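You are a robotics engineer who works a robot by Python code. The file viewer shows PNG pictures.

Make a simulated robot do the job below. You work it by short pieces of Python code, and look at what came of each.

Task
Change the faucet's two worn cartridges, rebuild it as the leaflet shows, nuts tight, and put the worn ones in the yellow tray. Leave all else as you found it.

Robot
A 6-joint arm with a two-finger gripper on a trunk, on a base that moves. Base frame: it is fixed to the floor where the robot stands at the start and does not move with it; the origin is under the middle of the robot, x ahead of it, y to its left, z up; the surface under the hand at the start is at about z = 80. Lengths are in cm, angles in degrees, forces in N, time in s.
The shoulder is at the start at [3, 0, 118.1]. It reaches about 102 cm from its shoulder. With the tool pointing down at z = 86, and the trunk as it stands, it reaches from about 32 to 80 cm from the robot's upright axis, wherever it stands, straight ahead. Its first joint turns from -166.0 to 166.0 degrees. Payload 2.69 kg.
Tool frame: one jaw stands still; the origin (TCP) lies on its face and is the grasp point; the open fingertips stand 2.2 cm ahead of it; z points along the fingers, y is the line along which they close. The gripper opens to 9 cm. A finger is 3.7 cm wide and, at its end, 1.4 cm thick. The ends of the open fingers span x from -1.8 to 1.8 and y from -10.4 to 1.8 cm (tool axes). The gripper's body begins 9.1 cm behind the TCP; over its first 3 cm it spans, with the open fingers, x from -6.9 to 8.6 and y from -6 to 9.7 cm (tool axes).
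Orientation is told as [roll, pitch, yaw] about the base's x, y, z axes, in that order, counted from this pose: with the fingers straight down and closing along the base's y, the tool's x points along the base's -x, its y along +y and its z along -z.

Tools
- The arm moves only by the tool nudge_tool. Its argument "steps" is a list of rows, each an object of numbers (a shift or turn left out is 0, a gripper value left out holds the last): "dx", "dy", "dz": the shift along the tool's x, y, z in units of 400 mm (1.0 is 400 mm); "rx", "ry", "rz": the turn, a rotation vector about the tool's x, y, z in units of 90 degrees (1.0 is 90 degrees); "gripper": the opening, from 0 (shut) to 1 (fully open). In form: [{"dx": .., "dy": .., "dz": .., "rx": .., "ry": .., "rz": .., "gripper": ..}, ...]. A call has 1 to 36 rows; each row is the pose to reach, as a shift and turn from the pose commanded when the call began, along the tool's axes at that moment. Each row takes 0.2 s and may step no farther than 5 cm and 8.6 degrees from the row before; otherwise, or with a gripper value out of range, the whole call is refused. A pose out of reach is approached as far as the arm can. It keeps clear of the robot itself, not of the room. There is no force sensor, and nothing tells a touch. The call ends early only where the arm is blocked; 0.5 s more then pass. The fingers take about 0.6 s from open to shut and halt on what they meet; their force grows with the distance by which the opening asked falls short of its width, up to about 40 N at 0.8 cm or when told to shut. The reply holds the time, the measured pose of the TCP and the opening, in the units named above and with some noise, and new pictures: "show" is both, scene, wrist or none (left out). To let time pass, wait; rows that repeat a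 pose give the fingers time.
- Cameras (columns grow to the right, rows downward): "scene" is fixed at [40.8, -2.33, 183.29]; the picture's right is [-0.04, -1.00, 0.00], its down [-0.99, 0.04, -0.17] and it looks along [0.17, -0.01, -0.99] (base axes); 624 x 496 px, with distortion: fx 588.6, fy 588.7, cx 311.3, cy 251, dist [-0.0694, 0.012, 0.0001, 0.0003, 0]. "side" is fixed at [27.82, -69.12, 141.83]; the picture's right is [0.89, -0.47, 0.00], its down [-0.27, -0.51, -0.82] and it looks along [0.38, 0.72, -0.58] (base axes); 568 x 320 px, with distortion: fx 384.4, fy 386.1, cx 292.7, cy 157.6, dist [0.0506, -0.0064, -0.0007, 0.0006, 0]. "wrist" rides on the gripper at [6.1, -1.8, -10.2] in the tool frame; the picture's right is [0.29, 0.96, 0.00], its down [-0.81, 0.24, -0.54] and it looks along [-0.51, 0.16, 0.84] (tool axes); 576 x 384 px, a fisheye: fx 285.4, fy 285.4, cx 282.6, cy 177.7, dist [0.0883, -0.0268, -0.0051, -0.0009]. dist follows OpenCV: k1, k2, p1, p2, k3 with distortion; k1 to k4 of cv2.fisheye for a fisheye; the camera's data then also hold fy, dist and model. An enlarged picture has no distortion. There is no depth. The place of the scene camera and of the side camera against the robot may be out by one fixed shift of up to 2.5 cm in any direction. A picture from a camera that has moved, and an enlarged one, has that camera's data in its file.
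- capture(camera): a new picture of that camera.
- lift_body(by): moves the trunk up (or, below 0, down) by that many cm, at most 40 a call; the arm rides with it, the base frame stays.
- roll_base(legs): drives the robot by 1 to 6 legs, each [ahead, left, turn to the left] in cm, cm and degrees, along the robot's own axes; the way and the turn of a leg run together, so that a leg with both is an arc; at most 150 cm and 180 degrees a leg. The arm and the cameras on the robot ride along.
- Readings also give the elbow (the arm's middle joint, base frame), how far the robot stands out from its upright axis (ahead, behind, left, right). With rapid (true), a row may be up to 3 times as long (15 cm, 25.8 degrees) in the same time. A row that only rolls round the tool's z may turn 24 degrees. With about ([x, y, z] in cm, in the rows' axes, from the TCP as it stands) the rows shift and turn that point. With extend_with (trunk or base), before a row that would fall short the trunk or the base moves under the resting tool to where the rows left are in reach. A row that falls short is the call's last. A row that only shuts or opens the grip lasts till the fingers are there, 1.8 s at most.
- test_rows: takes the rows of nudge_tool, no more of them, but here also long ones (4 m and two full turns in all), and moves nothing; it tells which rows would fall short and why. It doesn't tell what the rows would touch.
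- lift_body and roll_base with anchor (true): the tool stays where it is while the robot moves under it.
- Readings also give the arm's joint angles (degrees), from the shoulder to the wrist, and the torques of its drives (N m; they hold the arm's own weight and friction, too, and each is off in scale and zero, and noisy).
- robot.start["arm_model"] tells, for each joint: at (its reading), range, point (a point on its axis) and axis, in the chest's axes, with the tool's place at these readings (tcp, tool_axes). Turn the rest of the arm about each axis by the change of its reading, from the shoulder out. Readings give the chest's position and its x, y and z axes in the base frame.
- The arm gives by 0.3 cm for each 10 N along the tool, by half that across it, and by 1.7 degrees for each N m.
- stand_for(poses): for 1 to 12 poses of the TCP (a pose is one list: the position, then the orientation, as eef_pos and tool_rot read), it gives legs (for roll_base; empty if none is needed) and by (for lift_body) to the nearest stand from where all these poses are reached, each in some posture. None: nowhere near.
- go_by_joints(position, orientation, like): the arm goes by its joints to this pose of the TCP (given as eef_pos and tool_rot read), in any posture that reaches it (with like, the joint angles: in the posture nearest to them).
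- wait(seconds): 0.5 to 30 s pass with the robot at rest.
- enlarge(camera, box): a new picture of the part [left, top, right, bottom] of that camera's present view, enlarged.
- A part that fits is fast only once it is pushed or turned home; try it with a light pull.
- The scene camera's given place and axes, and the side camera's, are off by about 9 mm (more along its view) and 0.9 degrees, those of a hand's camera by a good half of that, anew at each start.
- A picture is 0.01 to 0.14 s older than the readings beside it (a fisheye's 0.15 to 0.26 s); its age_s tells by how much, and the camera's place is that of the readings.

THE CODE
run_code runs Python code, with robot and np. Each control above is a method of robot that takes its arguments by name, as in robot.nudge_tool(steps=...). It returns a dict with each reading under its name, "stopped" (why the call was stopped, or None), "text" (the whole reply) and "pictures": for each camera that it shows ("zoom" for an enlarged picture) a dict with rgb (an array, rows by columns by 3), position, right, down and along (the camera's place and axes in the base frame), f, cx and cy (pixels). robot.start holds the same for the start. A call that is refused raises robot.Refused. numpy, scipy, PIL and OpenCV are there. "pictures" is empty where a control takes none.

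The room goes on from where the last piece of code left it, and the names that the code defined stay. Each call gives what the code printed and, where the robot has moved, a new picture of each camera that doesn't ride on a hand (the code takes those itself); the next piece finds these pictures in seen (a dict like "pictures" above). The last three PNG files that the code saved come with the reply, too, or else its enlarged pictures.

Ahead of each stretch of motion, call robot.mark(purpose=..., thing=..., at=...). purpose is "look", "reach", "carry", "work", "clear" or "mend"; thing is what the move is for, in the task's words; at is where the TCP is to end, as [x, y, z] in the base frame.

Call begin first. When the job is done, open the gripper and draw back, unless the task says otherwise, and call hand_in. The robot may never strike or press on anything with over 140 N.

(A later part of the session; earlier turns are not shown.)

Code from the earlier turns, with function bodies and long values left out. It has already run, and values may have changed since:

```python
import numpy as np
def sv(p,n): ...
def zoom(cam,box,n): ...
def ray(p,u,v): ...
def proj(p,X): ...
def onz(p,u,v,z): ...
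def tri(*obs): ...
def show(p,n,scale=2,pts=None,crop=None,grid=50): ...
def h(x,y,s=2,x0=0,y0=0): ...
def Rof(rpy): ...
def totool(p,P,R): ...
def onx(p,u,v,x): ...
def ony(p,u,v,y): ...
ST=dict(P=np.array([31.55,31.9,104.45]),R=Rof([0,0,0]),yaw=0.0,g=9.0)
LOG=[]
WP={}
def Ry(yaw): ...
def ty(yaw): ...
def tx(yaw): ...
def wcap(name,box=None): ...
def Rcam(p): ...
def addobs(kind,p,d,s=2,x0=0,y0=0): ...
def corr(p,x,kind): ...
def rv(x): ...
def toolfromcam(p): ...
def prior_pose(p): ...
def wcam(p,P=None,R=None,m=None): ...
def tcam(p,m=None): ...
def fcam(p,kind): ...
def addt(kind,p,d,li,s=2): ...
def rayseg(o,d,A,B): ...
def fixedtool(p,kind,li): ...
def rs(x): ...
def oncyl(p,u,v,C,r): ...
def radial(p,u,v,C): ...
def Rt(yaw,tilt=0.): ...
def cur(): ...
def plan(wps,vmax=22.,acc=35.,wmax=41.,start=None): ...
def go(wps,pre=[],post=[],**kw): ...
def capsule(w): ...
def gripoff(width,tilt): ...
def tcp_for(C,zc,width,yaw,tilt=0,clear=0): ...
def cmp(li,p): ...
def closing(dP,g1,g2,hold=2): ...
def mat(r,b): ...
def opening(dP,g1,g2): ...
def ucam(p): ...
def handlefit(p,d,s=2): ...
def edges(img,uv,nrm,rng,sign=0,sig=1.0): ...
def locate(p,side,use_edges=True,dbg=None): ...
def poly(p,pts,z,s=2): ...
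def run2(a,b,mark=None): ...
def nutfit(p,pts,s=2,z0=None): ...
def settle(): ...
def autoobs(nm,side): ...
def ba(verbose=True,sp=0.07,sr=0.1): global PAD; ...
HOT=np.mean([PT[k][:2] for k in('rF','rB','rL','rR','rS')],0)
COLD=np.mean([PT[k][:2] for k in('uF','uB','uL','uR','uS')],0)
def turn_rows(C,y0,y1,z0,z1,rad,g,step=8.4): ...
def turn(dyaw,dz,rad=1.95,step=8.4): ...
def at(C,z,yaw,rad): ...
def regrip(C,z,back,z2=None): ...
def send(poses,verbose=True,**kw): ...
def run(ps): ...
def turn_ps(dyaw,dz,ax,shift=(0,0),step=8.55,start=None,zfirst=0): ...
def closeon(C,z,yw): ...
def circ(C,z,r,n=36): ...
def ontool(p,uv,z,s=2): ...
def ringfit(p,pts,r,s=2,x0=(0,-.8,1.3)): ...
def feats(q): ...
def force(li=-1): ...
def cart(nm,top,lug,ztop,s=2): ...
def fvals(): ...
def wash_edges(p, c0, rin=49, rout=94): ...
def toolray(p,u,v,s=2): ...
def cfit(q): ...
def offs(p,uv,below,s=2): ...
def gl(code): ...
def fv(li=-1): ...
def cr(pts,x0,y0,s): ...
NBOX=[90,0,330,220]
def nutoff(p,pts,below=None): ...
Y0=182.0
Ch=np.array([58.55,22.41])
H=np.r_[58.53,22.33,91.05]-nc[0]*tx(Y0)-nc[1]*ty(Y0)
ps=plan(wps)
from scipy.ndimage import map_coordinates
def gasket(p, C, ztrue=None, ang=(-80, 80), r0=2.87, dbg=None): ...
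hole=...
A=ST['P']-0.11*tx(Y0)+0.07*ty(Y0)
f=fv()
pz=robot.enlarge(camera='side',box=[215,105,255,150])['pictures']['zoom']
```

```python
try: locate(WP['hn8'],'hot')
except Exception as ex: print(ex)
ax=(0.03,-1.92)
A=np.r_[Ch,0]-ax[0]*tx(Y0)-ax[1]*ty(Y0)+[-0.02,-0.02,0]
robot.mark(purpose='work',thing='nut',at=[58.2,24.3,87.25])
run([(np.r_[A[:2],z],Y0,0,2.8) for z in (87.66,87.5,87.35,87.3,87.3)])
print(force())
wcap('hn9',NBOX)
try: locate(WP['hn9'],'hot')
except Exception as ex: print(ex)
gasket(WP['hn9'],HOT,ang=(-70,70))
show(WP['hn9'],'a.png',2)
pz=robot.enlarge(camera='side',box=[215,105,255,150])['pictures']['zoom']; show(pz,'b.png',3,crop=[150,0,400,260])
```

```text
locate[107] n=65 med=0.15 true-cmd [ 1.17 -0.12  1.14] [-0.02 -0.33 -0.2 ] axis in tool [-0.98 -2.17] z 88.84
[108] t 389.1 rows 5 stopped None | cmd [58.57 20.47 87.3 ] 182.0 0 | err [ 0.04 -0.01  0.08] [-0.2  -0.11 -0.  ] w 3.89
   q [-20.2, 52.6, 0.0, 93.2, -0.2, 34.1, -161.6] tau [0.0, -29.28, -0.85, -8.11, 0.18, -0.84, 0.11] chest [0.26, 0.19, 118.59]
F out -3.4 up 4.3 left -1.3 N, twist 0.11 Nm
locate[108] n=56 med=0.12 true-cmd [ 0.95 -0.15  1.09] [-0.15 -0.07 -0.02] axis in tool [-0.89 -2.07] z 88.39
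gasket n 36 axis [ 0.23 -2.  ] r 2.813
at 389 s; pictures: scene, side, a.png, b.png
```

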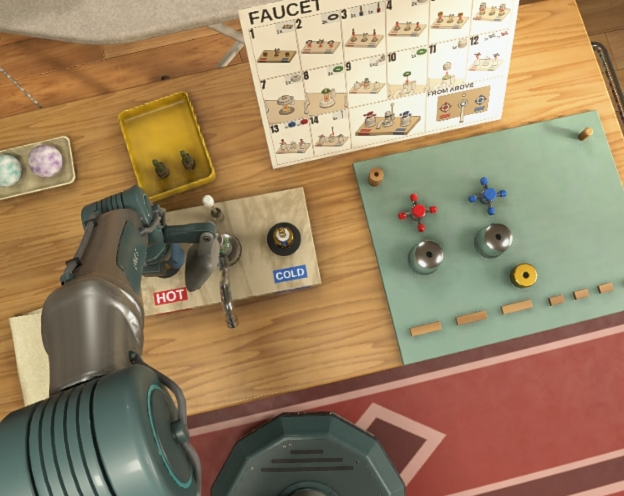

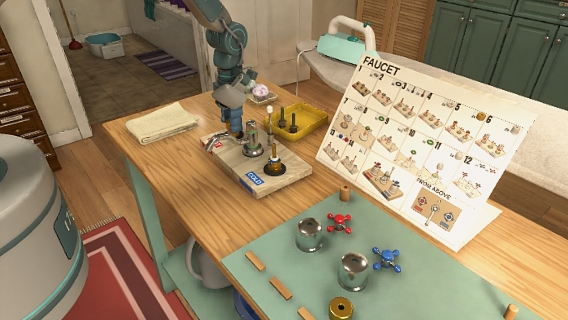

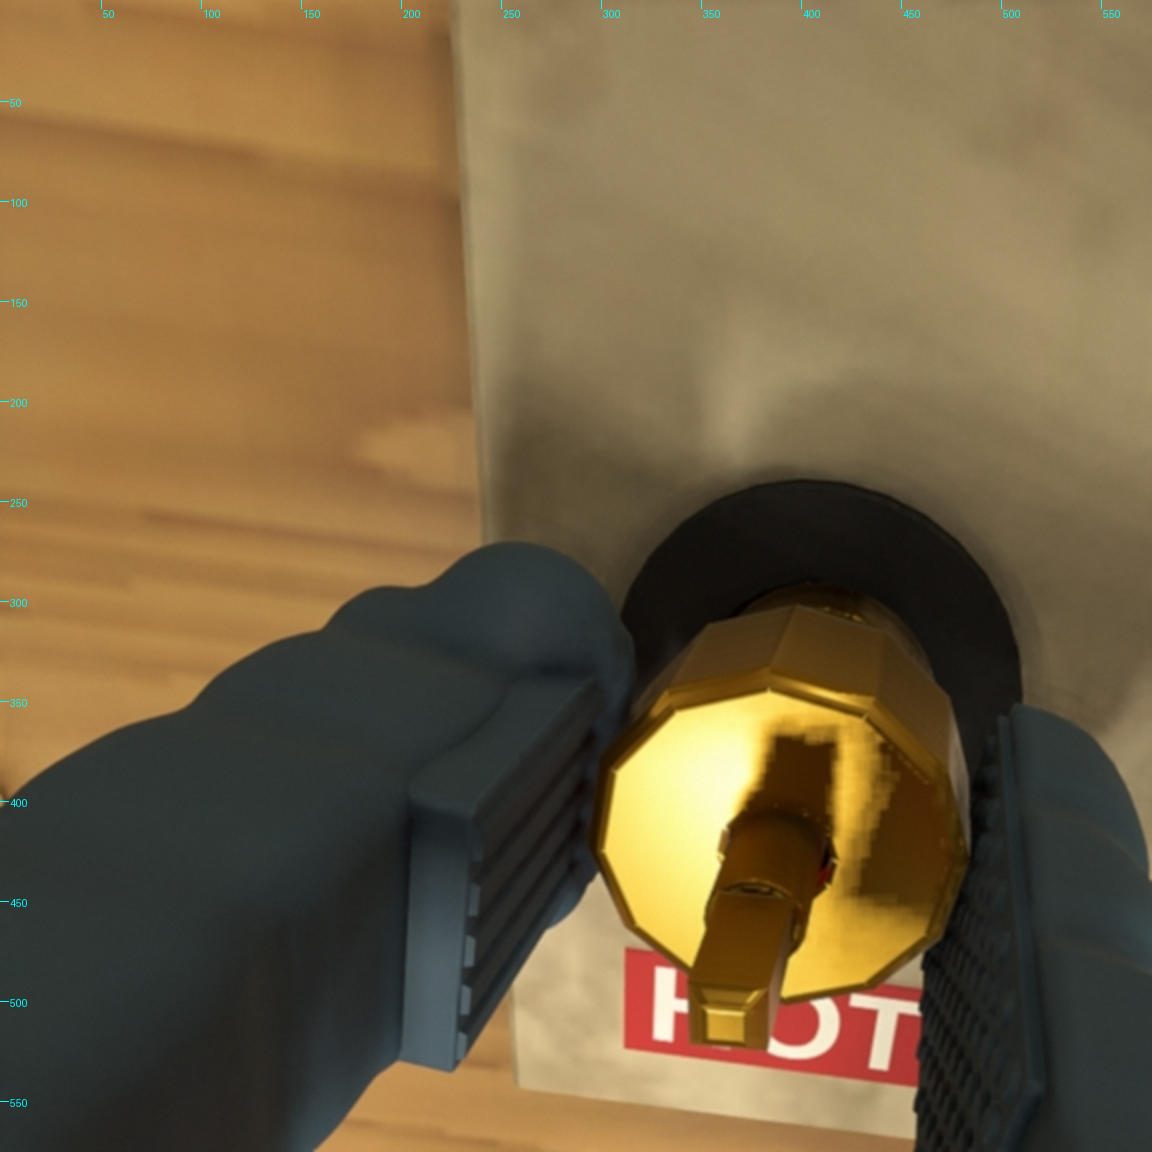

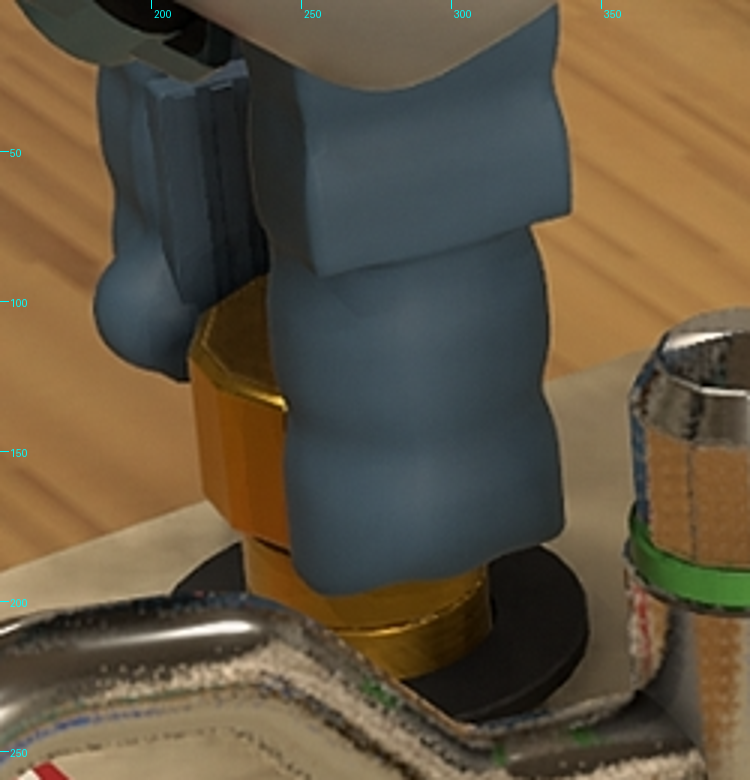

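```python
ps=turn_ps(-171,-0.11,ax,shift=(-0.03,0.0))
print(len(ps),ps[0],ps[-1])
run(ps+[ps[-1]])
print(force())
wcap('hn10',NBOX)
locate(WP['hn10'],'hot')
show(WP['hn10'],'a.png',2)
pz=robot.enlarge(camera='side',box=[215,105,255,150])['pictures']['zoom']; show(pz,'b.png',3,crop=[150,0,400,260])
```

```text
21 (array([58.42, 20.47, 87.3 ]), np.float64(177.725), 0.0, 2.8) (array([58.16, 24.28, 87.19]), np.float64(11.0), 0.0, 2.8)
[109] t 393.8 rows 22 stopped None | cmd [58.16 24.28 87.19] 11.0 0.0 | err [0.06 0.07 0.14] [0.1  0.02 0.3 ] w 3.89
   q [-23.7, 53.6, 0.0, 90.9, 0.3, 35.4, 12.1] tau [1.64, -28.4, -1.25, -5.12, -0.35, 0.49, 0.08] chest [0.33, 0.13, 118.53]
F out 2.2 up 4.1 left 1.3 N, twist 0.08 Nm
locate[109] n=63 med=0.19 true-cmd [ 0.07 -0.04  0.05] [0.12 0.13 0.52] axis in tool [ 0.04 -1.91] z 87.24
at 394 s; pictures: scene, side, a.png, b.png
```

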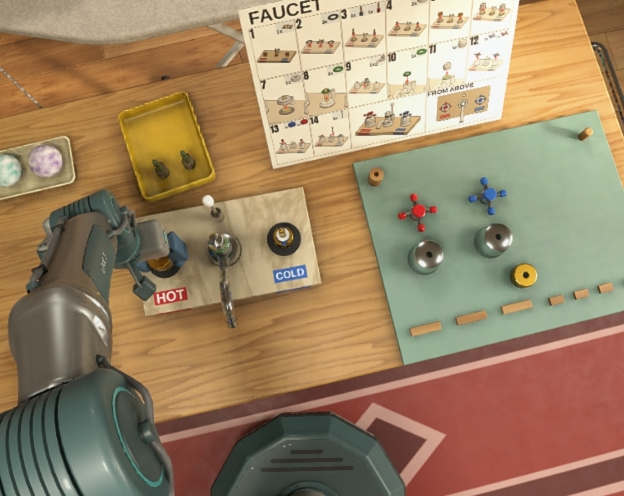

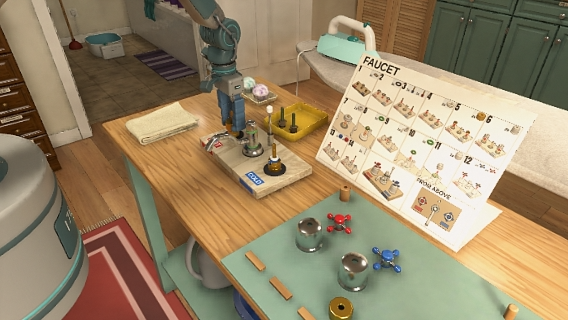

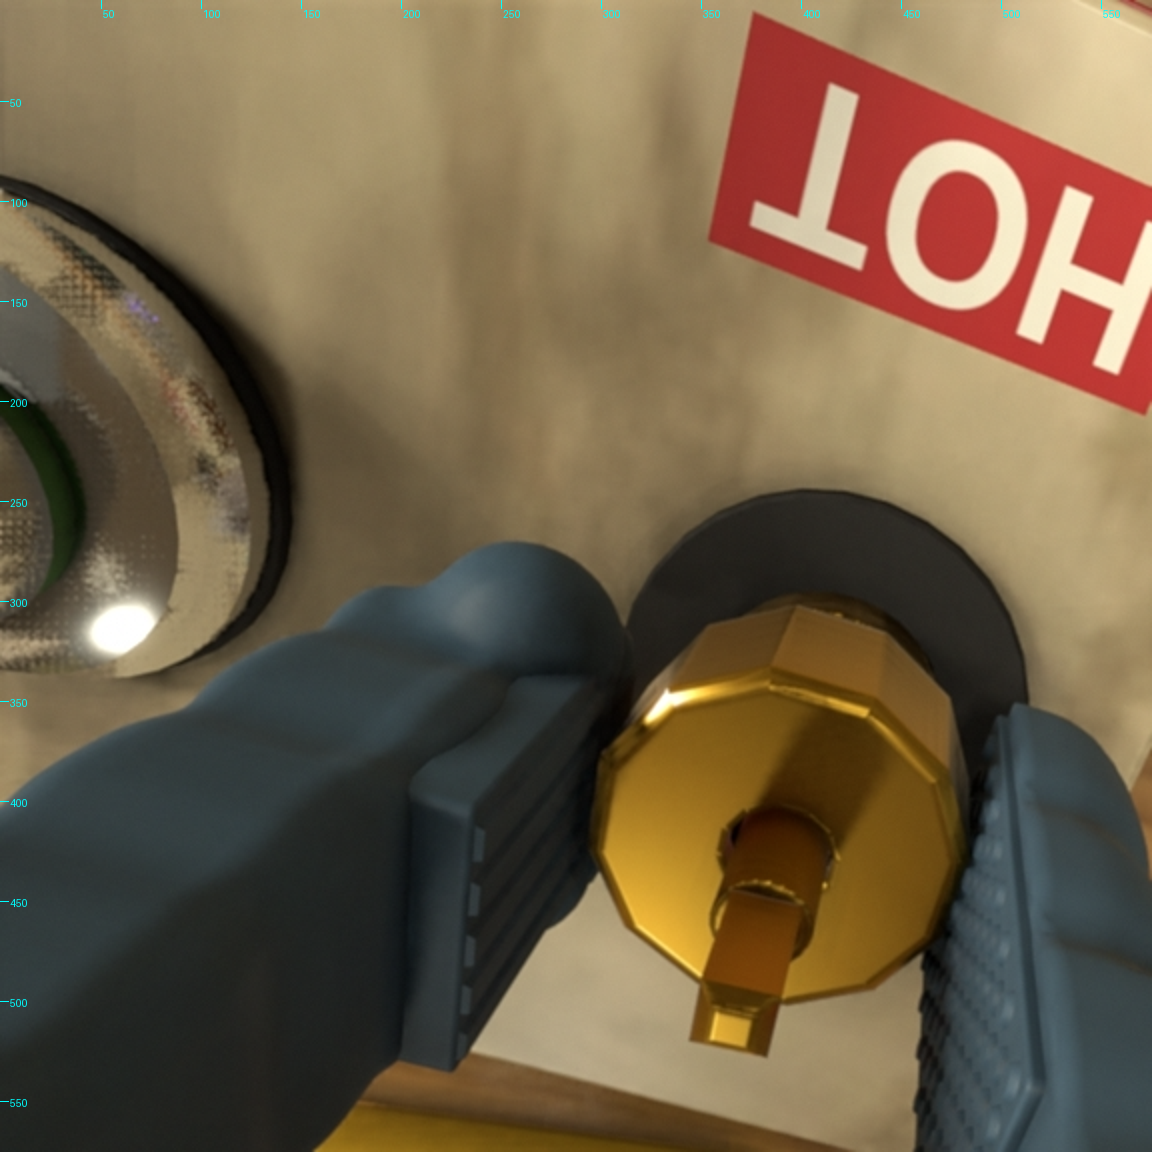

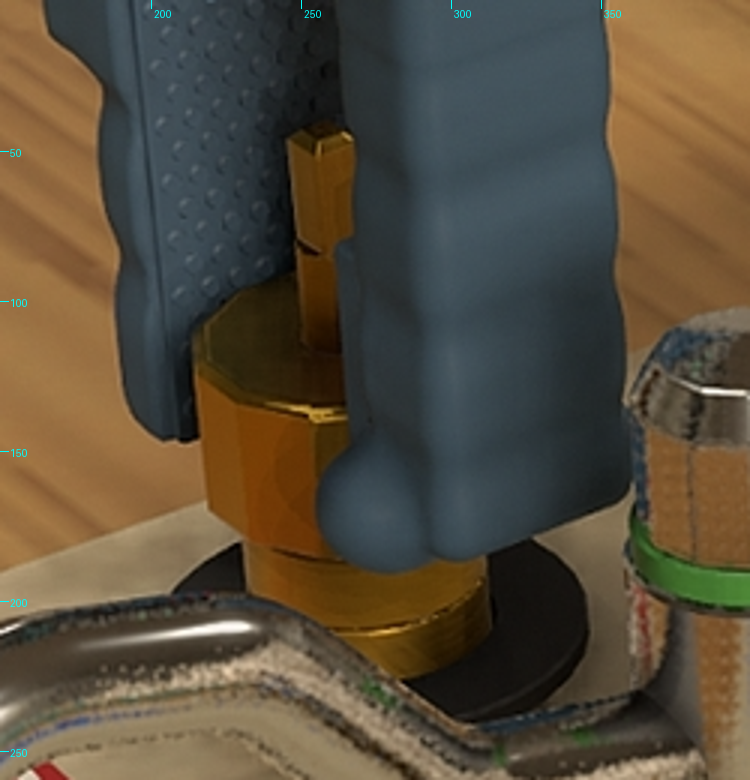

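```python
def ring(C,z0,z1,y0,y1,rad,g,step=8.55,axx=0.0):
    n=int(np.ceil(abs(y1-y0)/step))
    out=[]
    for i in range(1,n+1):
        s=i/n; y=y0+(y1-y0)*s
        out.append((np.r_[C,z0+(z1-z0)*s]+rad*ty(y)-axx*tx(y),y,0,g))
    return out
def open_rows(C,z):
    P,y,_,_=cur()
    P1=np.r_[C,z]+2.42*ty(y)
    return [(P,y,0,4.2),(P+(P1-P)*0.5,y,0,4.6),(P1,y,0,5.0)]
def close_rows(C,z,y):
    P0=np.r_[C,z]+2.42*ty(y); P1=np.r_[C,z]+1.94*ty(y)
    return [((P0+P1)/2,y,0,4.5),(P1,y,0,4.2),(P1,y,0,2.8),(P1,y,0,2.8)]
ps=turn_ps(-149,-0.06,ax,shift=(0.02,0.01))
run(ps); print(force())
z=87.22
print(regrip(Ch,z,300)[0][:6], regrip(Ch,z,300)[1])
o=open_rows(Ch,z)
run(o)
print(force())
pz=robot.enlarge(camera='side',box=[215,105,255,150])['pictures']['zoom']; show(pz,'b.png',3,crop=[150,0,400,260])
```

```text
[110] t 398.0 rows 19 stopped None | cmd [59.78 20.95 87.13] -138.0 0.0 | err [ 0.09 -0.2   0.12] [ 0.06 -0.22  0.2 ] w 3.89
   q [-20.2, 53.8, 0.0, 90.5, 0.0, 35.3, 158.0] tau [1.26, -27.95, -1.32, -5.82, -0.07, -0.29, 0.07] chest [0.4, 0.06, 118.55]
F out -0.8 up 6.9 left 0.7 N, twist 0.07 Nm
[(array([59.78, 20.95, 87.22]), -138.0, 0, 2.8), (array([59.78, 20.95, 87.22]), -138.0, 0, 4.3), (array([59.99, 20.81, 87.22]), -138.0, 0, 5.0), (array([60.17, 20.61, 87.22]), -138.0, 0, 5.0), (array([60.31, 20.75, 87.22]), np.float64(-133.35000000000002), 0.0, 5.0), (array([60.54, 21.03, 87.22]), np.float64(-124.80000000000003), 0.0, 5.0)] [(array([57.88, 20.34, 87.22]), 162.0, 0, 4.2), (array([57.95, 20.56, 87.22]), 162.0, 0, 4.2), (array([57.95, 20.56, 87.22]), 162.0, 0, 2.8), (array([57.95, 20.56, 87.22]), 162.0, 0, 2.8), (array([57.95, 20.56, 87.22]), 162.0, 0, 2.8)]
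[111] t 399.2 rows 3 stopped None | cmd [60.17 20.61 87.22] -138.0 0 | err [ 0.08  0.01 -0.16] [-0.14  0.01  0.1 ] w 5.0
   q [-19.8, 54.2, 0.0, 89.9, -0.1, 35.7, 157.8] tau [0.55, -32.29, -1.03, -6.78, -0.11, -0.15, 0.07] chest [0.43, 0.12, 118.67]
F out 0.0 up 0.2 left -0.4 N, twist 0.07 Nm
at 399 s; pictures: scene, side, b.png
```

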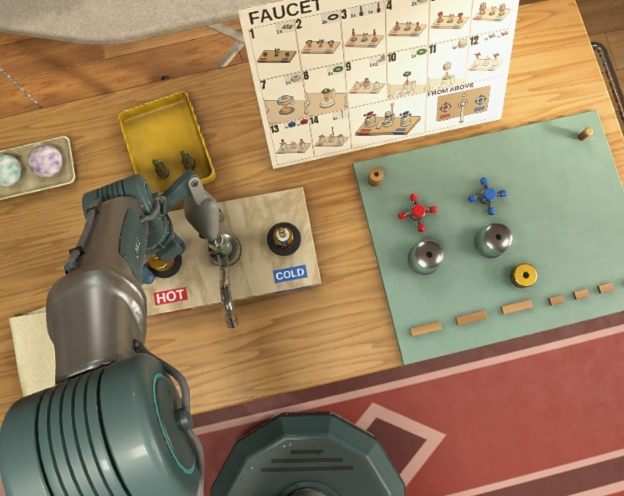

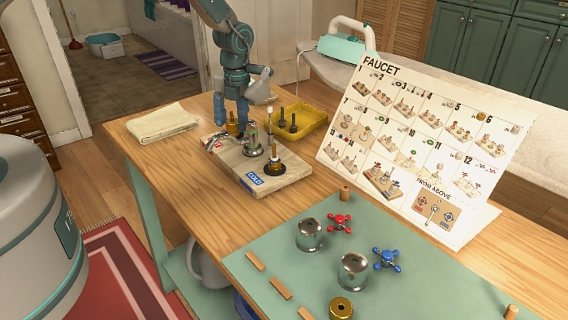

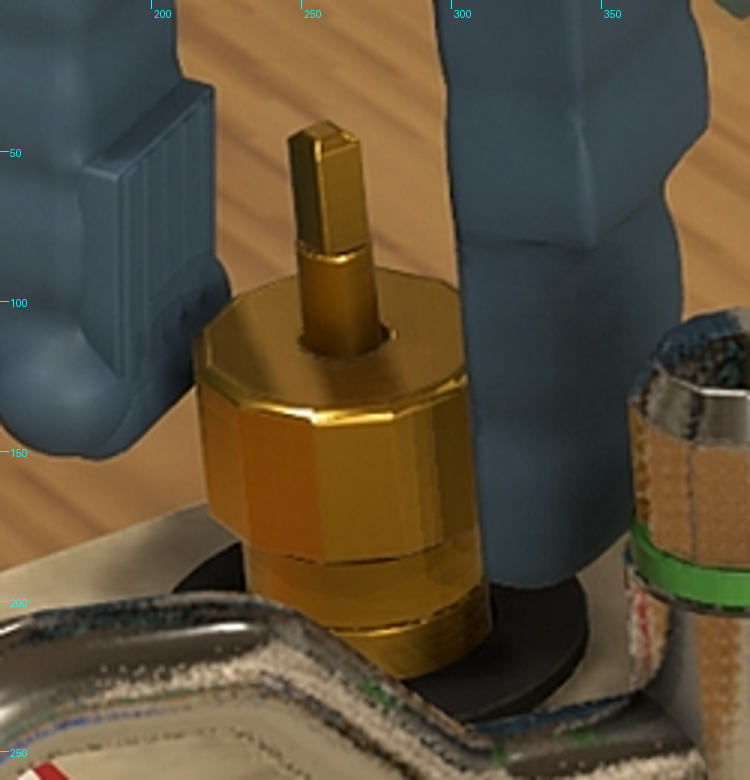

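```python
SP={}
def sidez(name,side,file='b.png'):
    box=[215,105,255,150] if side=='hot' else [255,135,295,180]
    p=robot.enlarge(camera='side',box=box)['pictures']['zoom']; SP[name]=p
    show(p,file,3,crop=[150,0,400,260]); return p
def nutz(p,C,ypix,r=2.0):
    c=fcam(p,'side'); zs=np.arange(84,88,0.01)
    vs=np.array([proj(c,circ(C,z,r,72))[:,1].max() for z in zs])
    return round(float(np.interp(-(ypix/3),-vs,zs)),3)
SP['h1']=pz
print('bottom',nutz(pz,HOT,563),'side top',nutz(pz,HOT,425))
z=87.27
run(ring(Ch,87.22,z,-138,162,2.42,5.0))
run(close_rows(Ch,z,162))
print(force())
run(ring(Ch,z,z-0.16,162,-138,1.94,2.8,axx=0.03))
print(force())
run(open_rows(Ch,z-0.13))
sidez('h2','hot')
```

```text
bottom 84.822 side top 86.898
[112] t 406.9 rows 36 stopped None | cmd [57.8  20.11 87.27] 162.0 0 | err [ 0.04 -0.14 -0.17] [-0.13  0.25 -0.1 ] w 5.0
   q [-20.1, 51.9, 0.0, 95.2, -0.2, 32.8, -141.6] tau [0.72, -31.36, -1.01, -6.18, -0.1, -0.14, -0.01] chest [0.41, 0.11, 118.67]
[113] t 408.1 rows 4 stopped None | cmd [57.95 20.56 87.27] 162 0 | err [-0.05 -0.03 -0.14] [-0.22  0.28 -0.1 ] w 3.86
   q [-20.6, 52.2, 0.0, 94.5, -0.3, 33.4, -141.0] tau [0.59, -31.41, -1.11, -7.08, 0.08, -0.17, -0.03] chest [0.42, 0.11, 118.67]
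F out -0.3 up -0.4 left -0.3 N, twist -0.03 Nm
[114] t 415.7 rows 36 stopped None | cmd [59.83 20.95 87.11] -138.0 0 | err [ 0.   -0.01 -0.02] [-0.02 -0.28 -0.3 ] w 3.86
   q [-20.2, 53.8, 0.0, 90.7, -0.2, 34.9, 158.7] tau [-0.22, -31.29, -0.98, -5.64, 0.54, 0.45, -0.01] chest [0.47, 0.1, 118.67]
F out 2.3 up 0.1 left -1.6 N, twist -0.01 Nm
[115] t 416.6 rows 3 stopped None | cmd [60.17 20.61 87.14] -138.0 0 | err [-0.01 -0.09 -0.05] [-0.14  0.01 -0.1 ] w 5.0
   q [-19.8, 54.1, 0.0, 90.0, -0.2, 35.7, 158.0] tau [0.61, -31.62, -0.9, -7.35, 0.09, -0.02, -0.05] chest [0.43, 0.11, 118.67]
at 417 s; pictures: scene, side, b.png
```

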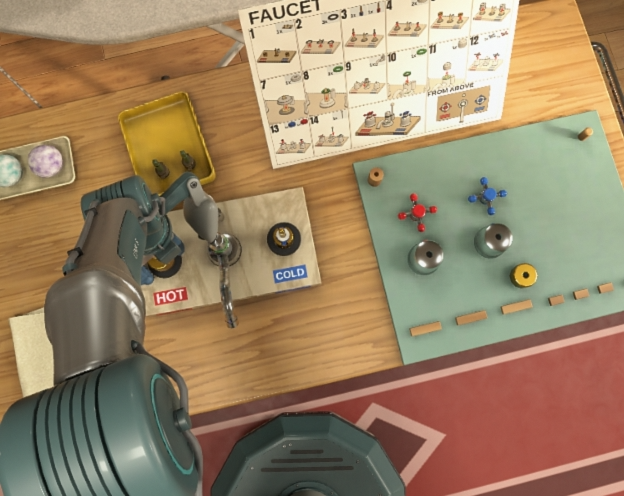

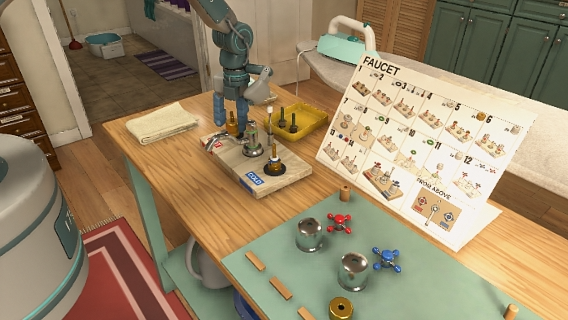

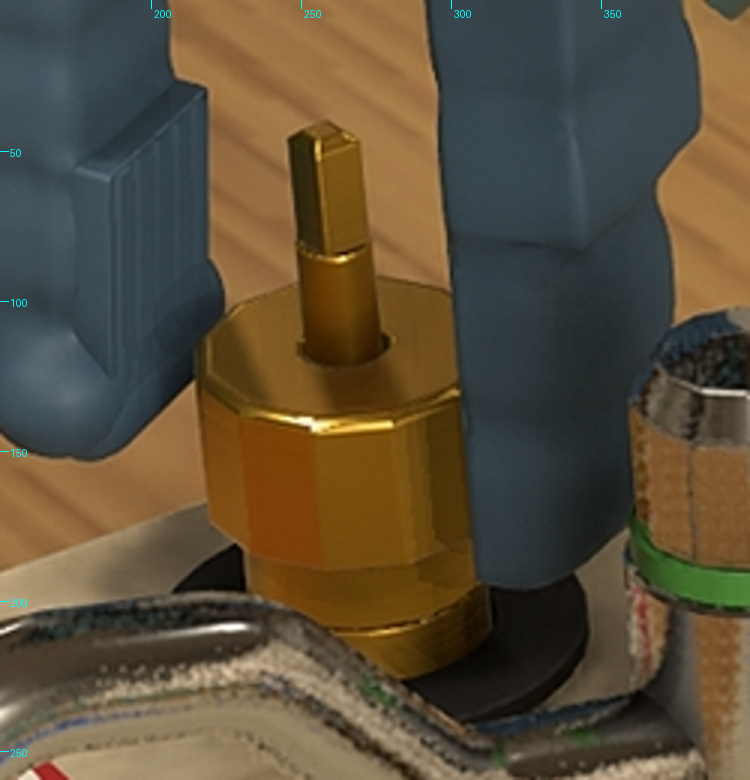

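```python
print('bottom',nutz(SP['h2'],HOT,571),'side top',nutz(SP['h2'],HOT,433))
def stroke(C,z,y0,y1,nxt=True):
    # swing back open, close, turn clockwise
    y=ST['yaw']
    run(ring(C,ST['P'][2],z,y,y0,2.42,5.0))
    run(close_rows(C,z,y0))
    dz=(y0-y1)/360*0.15
    run(ring(C,z,z-dz-0.03,y0,y1,1.94,2.8,axx=0.03))
    print(force())
    if nxt: run(open_rows(C,z-dz))
    return z-dz
z=stroke(Ch,87.14,162,-138)
sidez('h3','hot','a.png')
if abs(fv(-2)[3])<0.3:
    z=stroke(Ch,z,162,-138)
    sidez('h4','hot','b.png')
print(z)
```

```text
bottom 84.7 side top 86.779
[116] t 424.2 rows 36 stopped None | cmd [57.8  20.11 87.14] 162.0 0 | err [ 0.19 -0.22 -0.14] [-0.1   0.03  0.3 ] w 5.0
   q [-20.0, 52.1, 0.0, 95.0, -0.2, 32.8, -142.2] tau [0.49, -30.51, -0.92, -6.51, -0.04, -0.14, 0.12] chest [0.43, 0.11, 118.67]
[117] t 425.6 rows 4 stopped None | cmd [57.95 20.56 87.14] 162 0 | err [-0.06 -0.11 -0.07] [-0.29  0.09 -0.1 ] w 3.87
   q [-20.5, 52.3, 0.0, 94.4, -0.4, 33.3, -141.0] tau [1.4, -30.87, -0.91, -6.45, -0.26, 0.1, 0.03] chest [0.42, 0.13, 118.67]
[118] t 433.3 rows 36 stopped None | cmd [59.83 20.95 86.98] -138.0 0 | err [0.09 0.01 0.03] [ 0.05 -0.36 -0.4 ] w 3.87
   q [-20.1, 54.0, 0.0, 90.5, 0.1, 35.0, 158.4] tau [2.34, -29.59, -1.08, -4.71, -0.49, 0.64, 0.02] chest [0.38, 0.18, 118.65]
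F out 3.1 up 2.5 left 2.4 N, twist 0.02 Nm
[119] t 434.2 rows 3 stopped None | cmd [60.17 20.61 87.02] -138.0 0 | err [-0.15 -0.18 -0.08] [0. 0. 0.] w 4.98
   q [-19.7, 54.1, 0.0, 90.4, 0.0, 35.1, 157.7] tau [0.61, -32.37, -0.82, -6.67, 0.03, -0.17, 0.01] chest [0.45, 0.12, 118.55]
[120] t 441.8 rows 36 stopped None | cmd [57.8  20.11 87.02] 162.0 0 | err [-0.04 -0.03 -0.09] [-0.06 -0.19  0.3 ] w 4.98
   q [-20.2, 52.1, 0.0, 95.4, -0.3, 32.2, -141.8] tau [1.32, -30.74, -0.96, -6.41, -0.08, -0.12, 0.04] chest [0.44, 0.14, 118.55]
[121] t 443.2 rows 4 stopped None | cmd [57.95 20.56 87.02] 162 0 | err [-0.1   0.04  0.05] [-0.22 -0.03  0.2 ] w 3.88
   q [-20.6, 52.3, 0.0, 94.8, -0.5, 32.8, -141.2] tau [1.04, -30.78, -0.96, -6.38, 0.21, 0.23, -0.26] chest [0.45, 0.15, 118.55]
[122] t 451.0 rows 36 stopped None | cmd [59.83 20.95 86.86] -138.0 0 | err [-0.07 -0.2  -0.01] [ 0.13 -0.15 -0.2 ] w 3.88
   q [-20.2, 54.2, 0.0, 90.4, 0.1, 35.2, 158.3] tau [-0.49, -30.65, -0.96, -7.31, 0.27, -0.32, -0.08] chest [0.4, 0.09, 118.55]
F out -1.1 up 2.3 left -2.0 N, twist -0.08 Nm
[123] t 452.1 rows 3 stopped None | cmd [60.17 20.61 86.89] -138.0 0 | err [ 0.16 -0.19 -0.13] [-0.14  0.01  0.  ] w 4.99
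   q [-19.7, 54.5, 0.0, 89.7, 0.0, 35.7, 157.8] tau [0.82, -31.68, -0.77, -7.37, -0.13, 0.0, 0.11] chest [0.44, 0.14, 118.55]
86.89
at 452 s; pictures: scene, side, a.png, b.png
```

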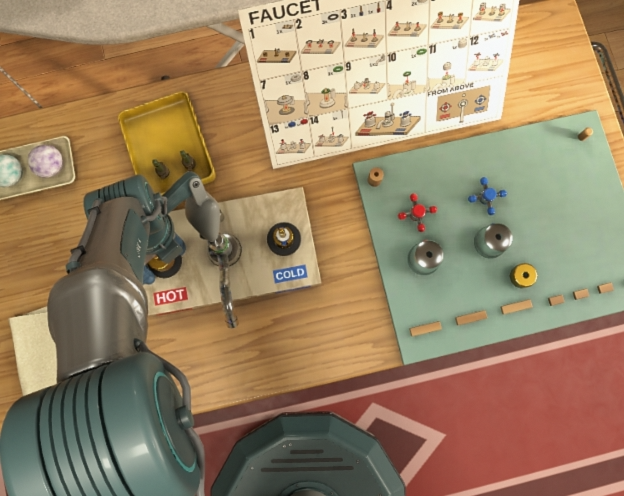

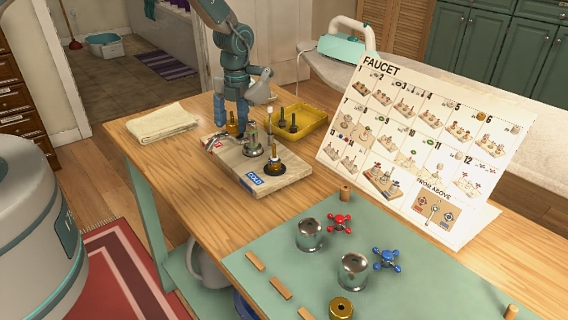

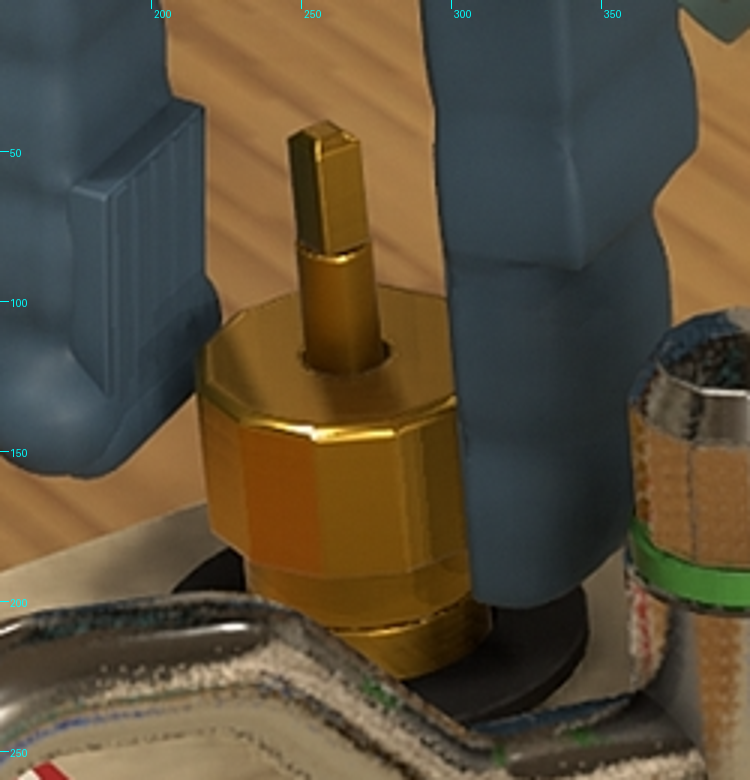

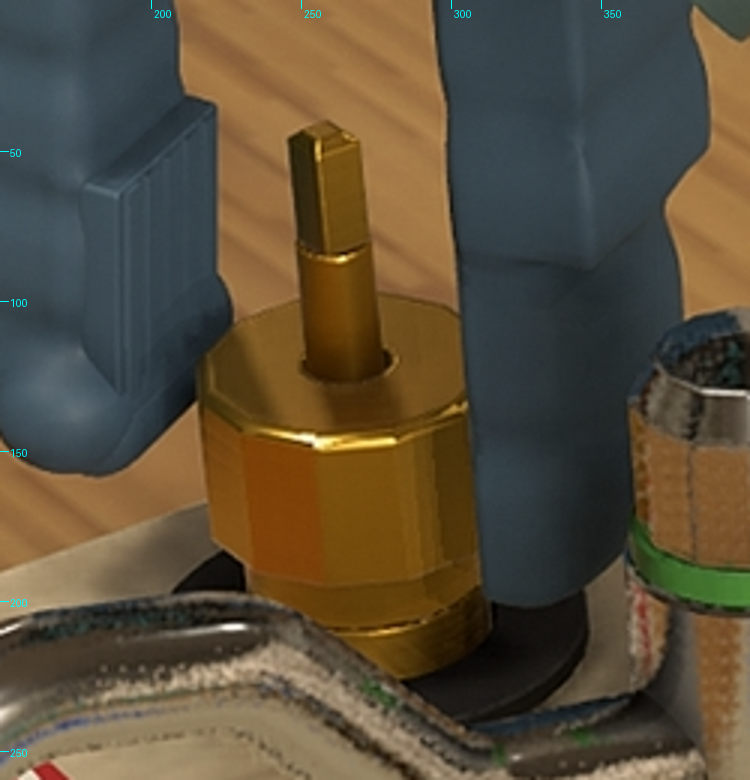

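```python
print('bottom',nutz(SP['h4'],HOT,586),'side top',nutz(SP['h4'],HOT,450))
z=86.89
run(ring(Ch,z,z,-138,162,2.42,5.0))
run(close_rows(Ch,z,162))
y=12.0
run(ring(Ch,z,z-0.08,162,y,1.94,2.8,axx=0.03)); z-=0.08
print(force())
def tw(li=-1): return LOG[li]['r']['joint torques'][6]
while abs(tw())<0.45 and y>-120:
    run(ring(Ch,z,z-0.007,y,y-17,1.94,2.8,axx=0.03)); z-=0.007; y-=17
    print(y,force())
wcap('hn11',NBOX)
show(WP['hn11'],'a.png',2)
sidez('h5','hot','b.png')
```

```text
bottom 84.471 side top 86.525
[124] t 459.7 rows 36 stopped None | cmd [57.8  20.11 86.89] 162.0 0 | err [ 0.09 -0.07  0.01] [-0.13  0.25  0.2 ] w 4.99
   q [-20.2, 52.4, 0.0, 94.9, -0.1, 32.7, -141.9] tau [0.73, -31.23, -0.94, -6.79, 0.06, -0.08, 0.07] chest [0.44, 0.14, 118.55]
[125] t 461.0 rows 4 stopped None | cmd [57.95 20.56 86.89] 162 0 | err [ 0.02 -0.08 -0.1 ] [-0.28 -0.22 -0.  ] w 3.88
   q [-20.6, 52.5, 0.0, 94.6, -0.6, 32.6, -140.9] tau [-0.49, -31.23, -1.29, -6.61, 0.63, 0.0, -0.22] chest [0.46, 0.1, 118.55]
[126] t 465.0 rows 18 stopped None | cmd [58.18 24.31 86.81] 12.0 0 | err [-0.05 -0.04 -0.12] [-0.06  0.29  0.1 ] w 3.88
   q [-23.7, 54.2, 0.0, 90.7, 0.1, 35.1, 11.6] tau [1.54, -31.96, -1.08, -7.11, -0.5, -0.08, 0.26] chest [0.34, 0.2, 118.57]
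F out 0.0 up -0.2 left 1.2 N, twist 0.26 Nm
[127] t 465.8 rows 2 stopped None | cmd [58.75 24.34 86.8 ] -5.0 0 | err [-0.04 -0.01 -0.09] [ 0.02  0.2  -0.4 ] w 3.88
   q [-23.5, 54.8, 0.0, 89.4, 0.1, 35.9, 28.7] tau [1.97, -32.63, -0.75, -8.25, -0.79, -0.57, -0.08] chest [0.31, 0.18, 118.57]
-5.0 F out -2.0 up 0.1 left 1.8 N, twist -0.08 Nm
[128] t 466.7 rows 2 stopped None | cmd [59.3 24.2 86.8] -22.0 0 | err [-0.01  0.03 -0.26] [-0.02  0.22 -0.3 ] w 3.88
   q [-23.2, 55.1, 0.0, 88.5, 0.2, 36.3, 45.3] tau [2.92, -32.92, -0.98, -6.82, -0.32, 0.02, -0.33] chest [0.35, 0.22, 118.57]
-22.0 F out 0.7 up -0.8 left 3.3 N, twist -0.33 Nm
[129] t 467.5 rows 2 stopped None | cmd [59.79 23.9  86.79] -39.0 0 | err [ 0.02  0.02 -0.13] [ 0.05  0.22 -0.2 ] w 3.88
   q [-22.8, 55.5, 0.0, 87.7, 0.2, 36.8, 61.7] tau [1.08, -30.75, -1.29, -5.75, -0.11, -0.17, -0.1] chest [0.36, 0.16, 118.57]
-39.0 F out 0.1 up 3.8 left 0.4 N, twist -0.10 Nm
[130] t 468.4 rows 2 stopped None | cmd [60.18 23.47 86.78] -56.0 0 | err [ 0.06  0.02 -0.14] [ 0.03  0.14 -0.1 ] w 3.88
   q [-22.2, 55.7, 0.0, 87.2, 0.3, 37.0, 77.9] tau [1.63, -30.33, -1.03, -5.99, -0.21, 0.33, -0.16] chest [0.34, 0.16, 118.57]
-56.0 F out 1.6 up 2.5 left 1.3 N, twist -0.16 Nm
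[131] t 469.3 rows 2 stopped None | cmd [60.41 22.95 86.77] -73.0 0 | err [ 0.06 -0.03 -0.13] [0.32 0.31 0.7 ] w 3.88
   q [-21.6, 55.7, 0.0, 87.2, 0.5, 37.0, 93.5] tau [3.08, -31.64, -1.0, -6.56, -0.75, 0.49, 0.7] chest [0.35, 0.22, 118.57]
-73.0 F out 2.1 up -0.2 left 3.5 N, twist 0.70 Nm
at 469 s; pictures: scene, side, a.png, b.png
```

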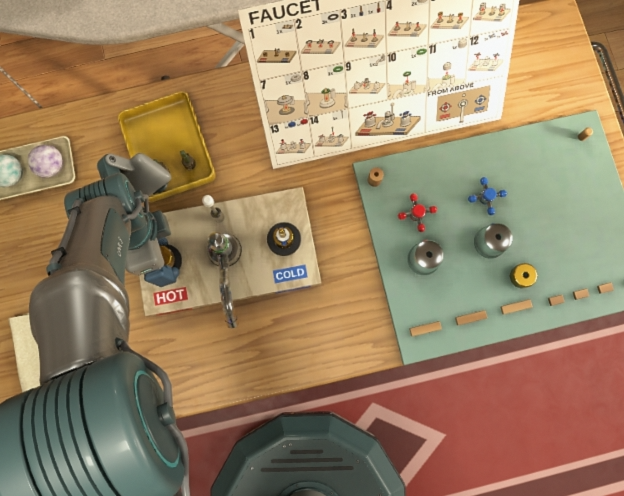

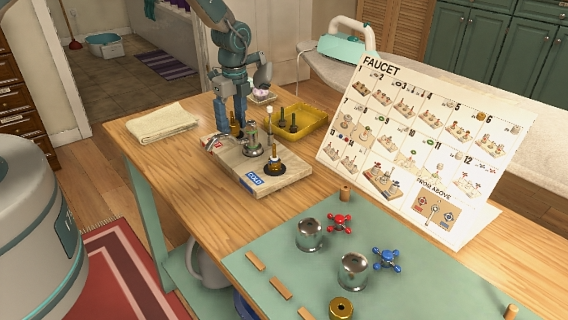

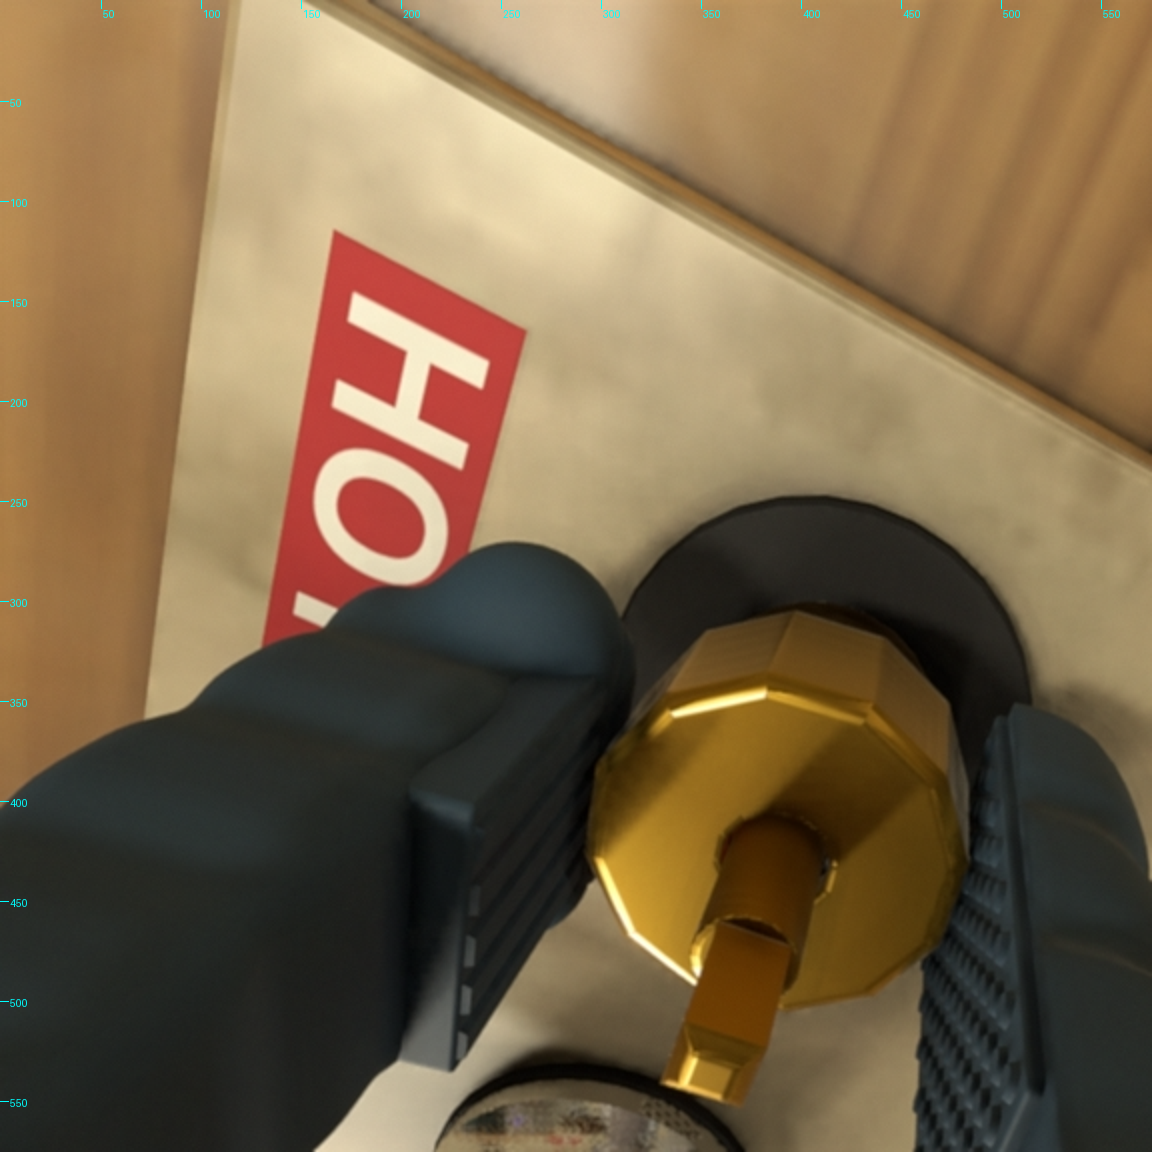

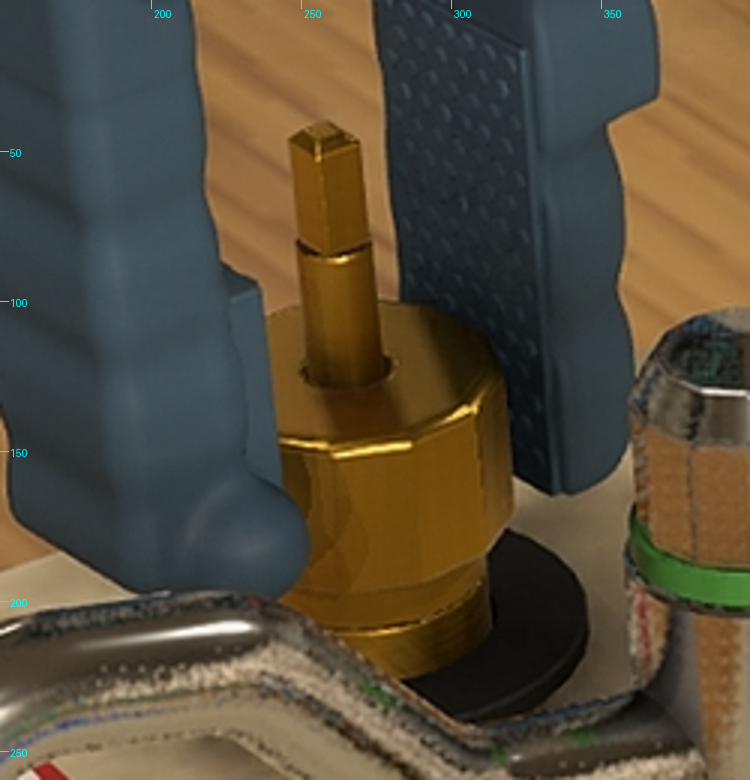

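```python
run(ring(Ch,z,z,y,y-4,1.94,2.8,step=2.1,axx=0.03)); y-=4
print(force())
wcap('hn12',NBOX)
locate(WP['hn11'],'hot'); locate(WP['hn12'],'hot')
show(WP['hn12'],'a.png',2)
sidez('h6','hot','b.png')
```

```text
[132] t 470.0 rows 2 stopped None | cmd [60.45 22.82 86.77] -77.0 0 | err [ 0.08  0.04 -0.17] [0.25 0.26 0.9 ] w 3.88
   q [-21.5, 55.7, 0.0, 87.2, 0.5, 37.0, 97.3] tau [2.91, -31.42, -1.01, -6.03, 0.17, 0.32, 0.56] chest [0.37, 0.2, 118.57]
F out 1.7 up 1.1 left 3.3 N, twist 0.56 Nm
locate[131] n=56 med=0.07 true-cmd [-0.01  0.03 -0.18] [0.31 0.28 2.08] axis in tool [-0.05 -1.95] z 86.59
locate[132] n=51 med=0.07 true-cmd [-0.01  0.03 -0.2 ] [0.27 0.26 2.05] axis in tool [-0.05 -1.95] z 86.58
at 470 s; pictures: scene, side, a.png, b.png
```

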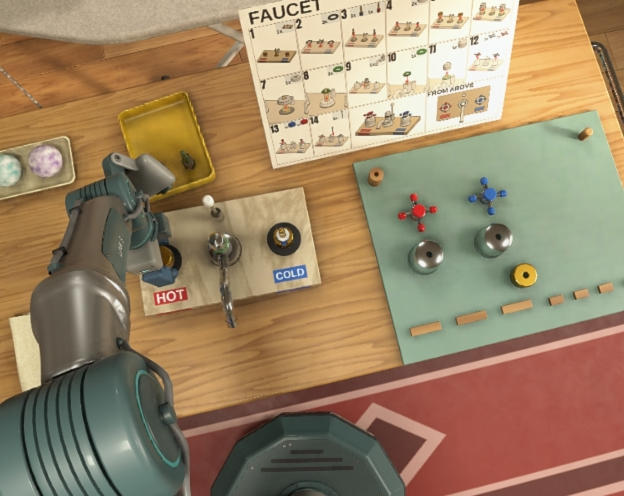

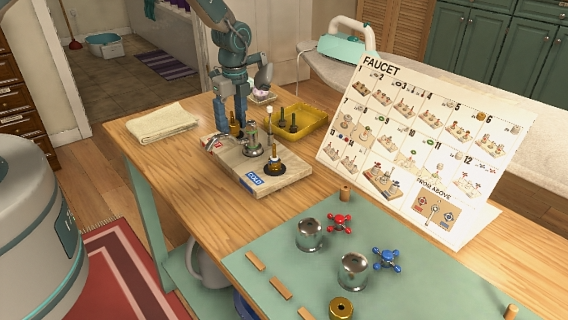

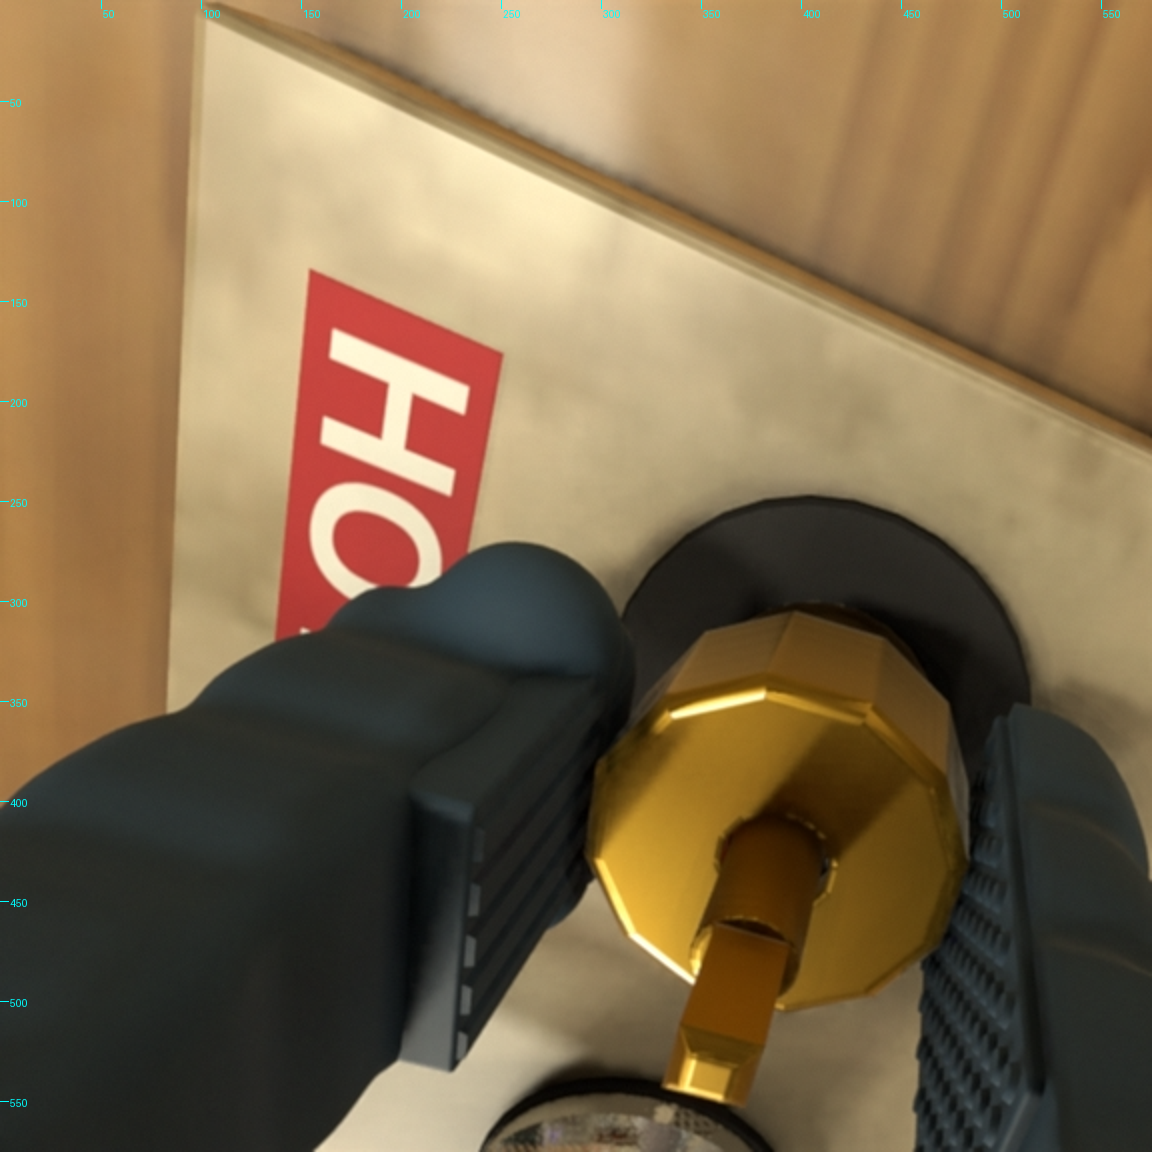

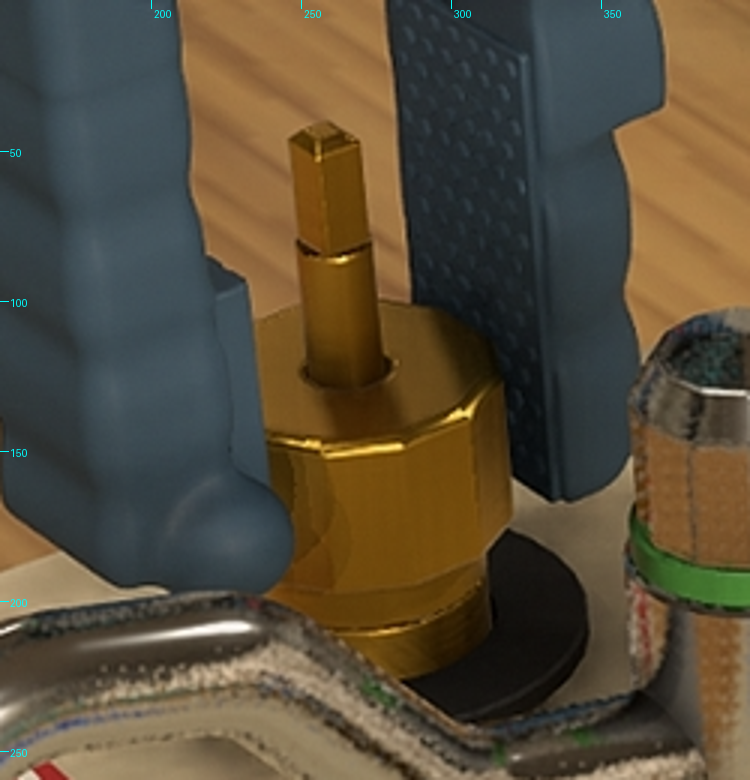

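```python
def yawerr(li=-1):
    L=LOG[li]; return (L['r']['tool_rot'][2]-L['yaw']+180)%360-180
while tw()<1.0 and yawerr()<1.8 and y>-130 and LOG[-1]['r']['width']<3.95:
    run(ring(Ch,z,z-0.003,y,y-8,1.94,2.8,step=4.1,axx=0.03)); y-=8; z-=0.003
    print(y,force(),round(yawerr(),2))
wcap('hn13',NBOX)
try: locate(WP['hn13'],'hot')
except Exception as ex: print(ex)
show(WP['hn13'],'a.png',2)
sidez('h7','hot','b.png')
```

```text
[133] t 470.9 rows 2 stopped None | cmd [60.49 22.55 86.77] -85.0 0 | err [ 0.07  0.1  -0.15] [0.2  0.02 1.2 ] w 3.91
   q [-21.3, 55.5, 0.0, 87.5, 0.3, 36.7, 104.8] tau [3.29, -31.42, -0.76, -5.58, 0.03, 0.44, 1.17] chest [0.39, 0.21, 118.57]
-85.0 F out 2.3 up 1.0 left 3.9 N, twist 1.17 Nm 1.2
locate[133] n=43 med=0.37 true-cmd [-0.03 -0.04 -0.21] [0.23 0.04 1.25] axis in tool [ 0.01 -1.9 ] z 86.56
at 471 s; pictures: scene, side, a.png, b.png
```

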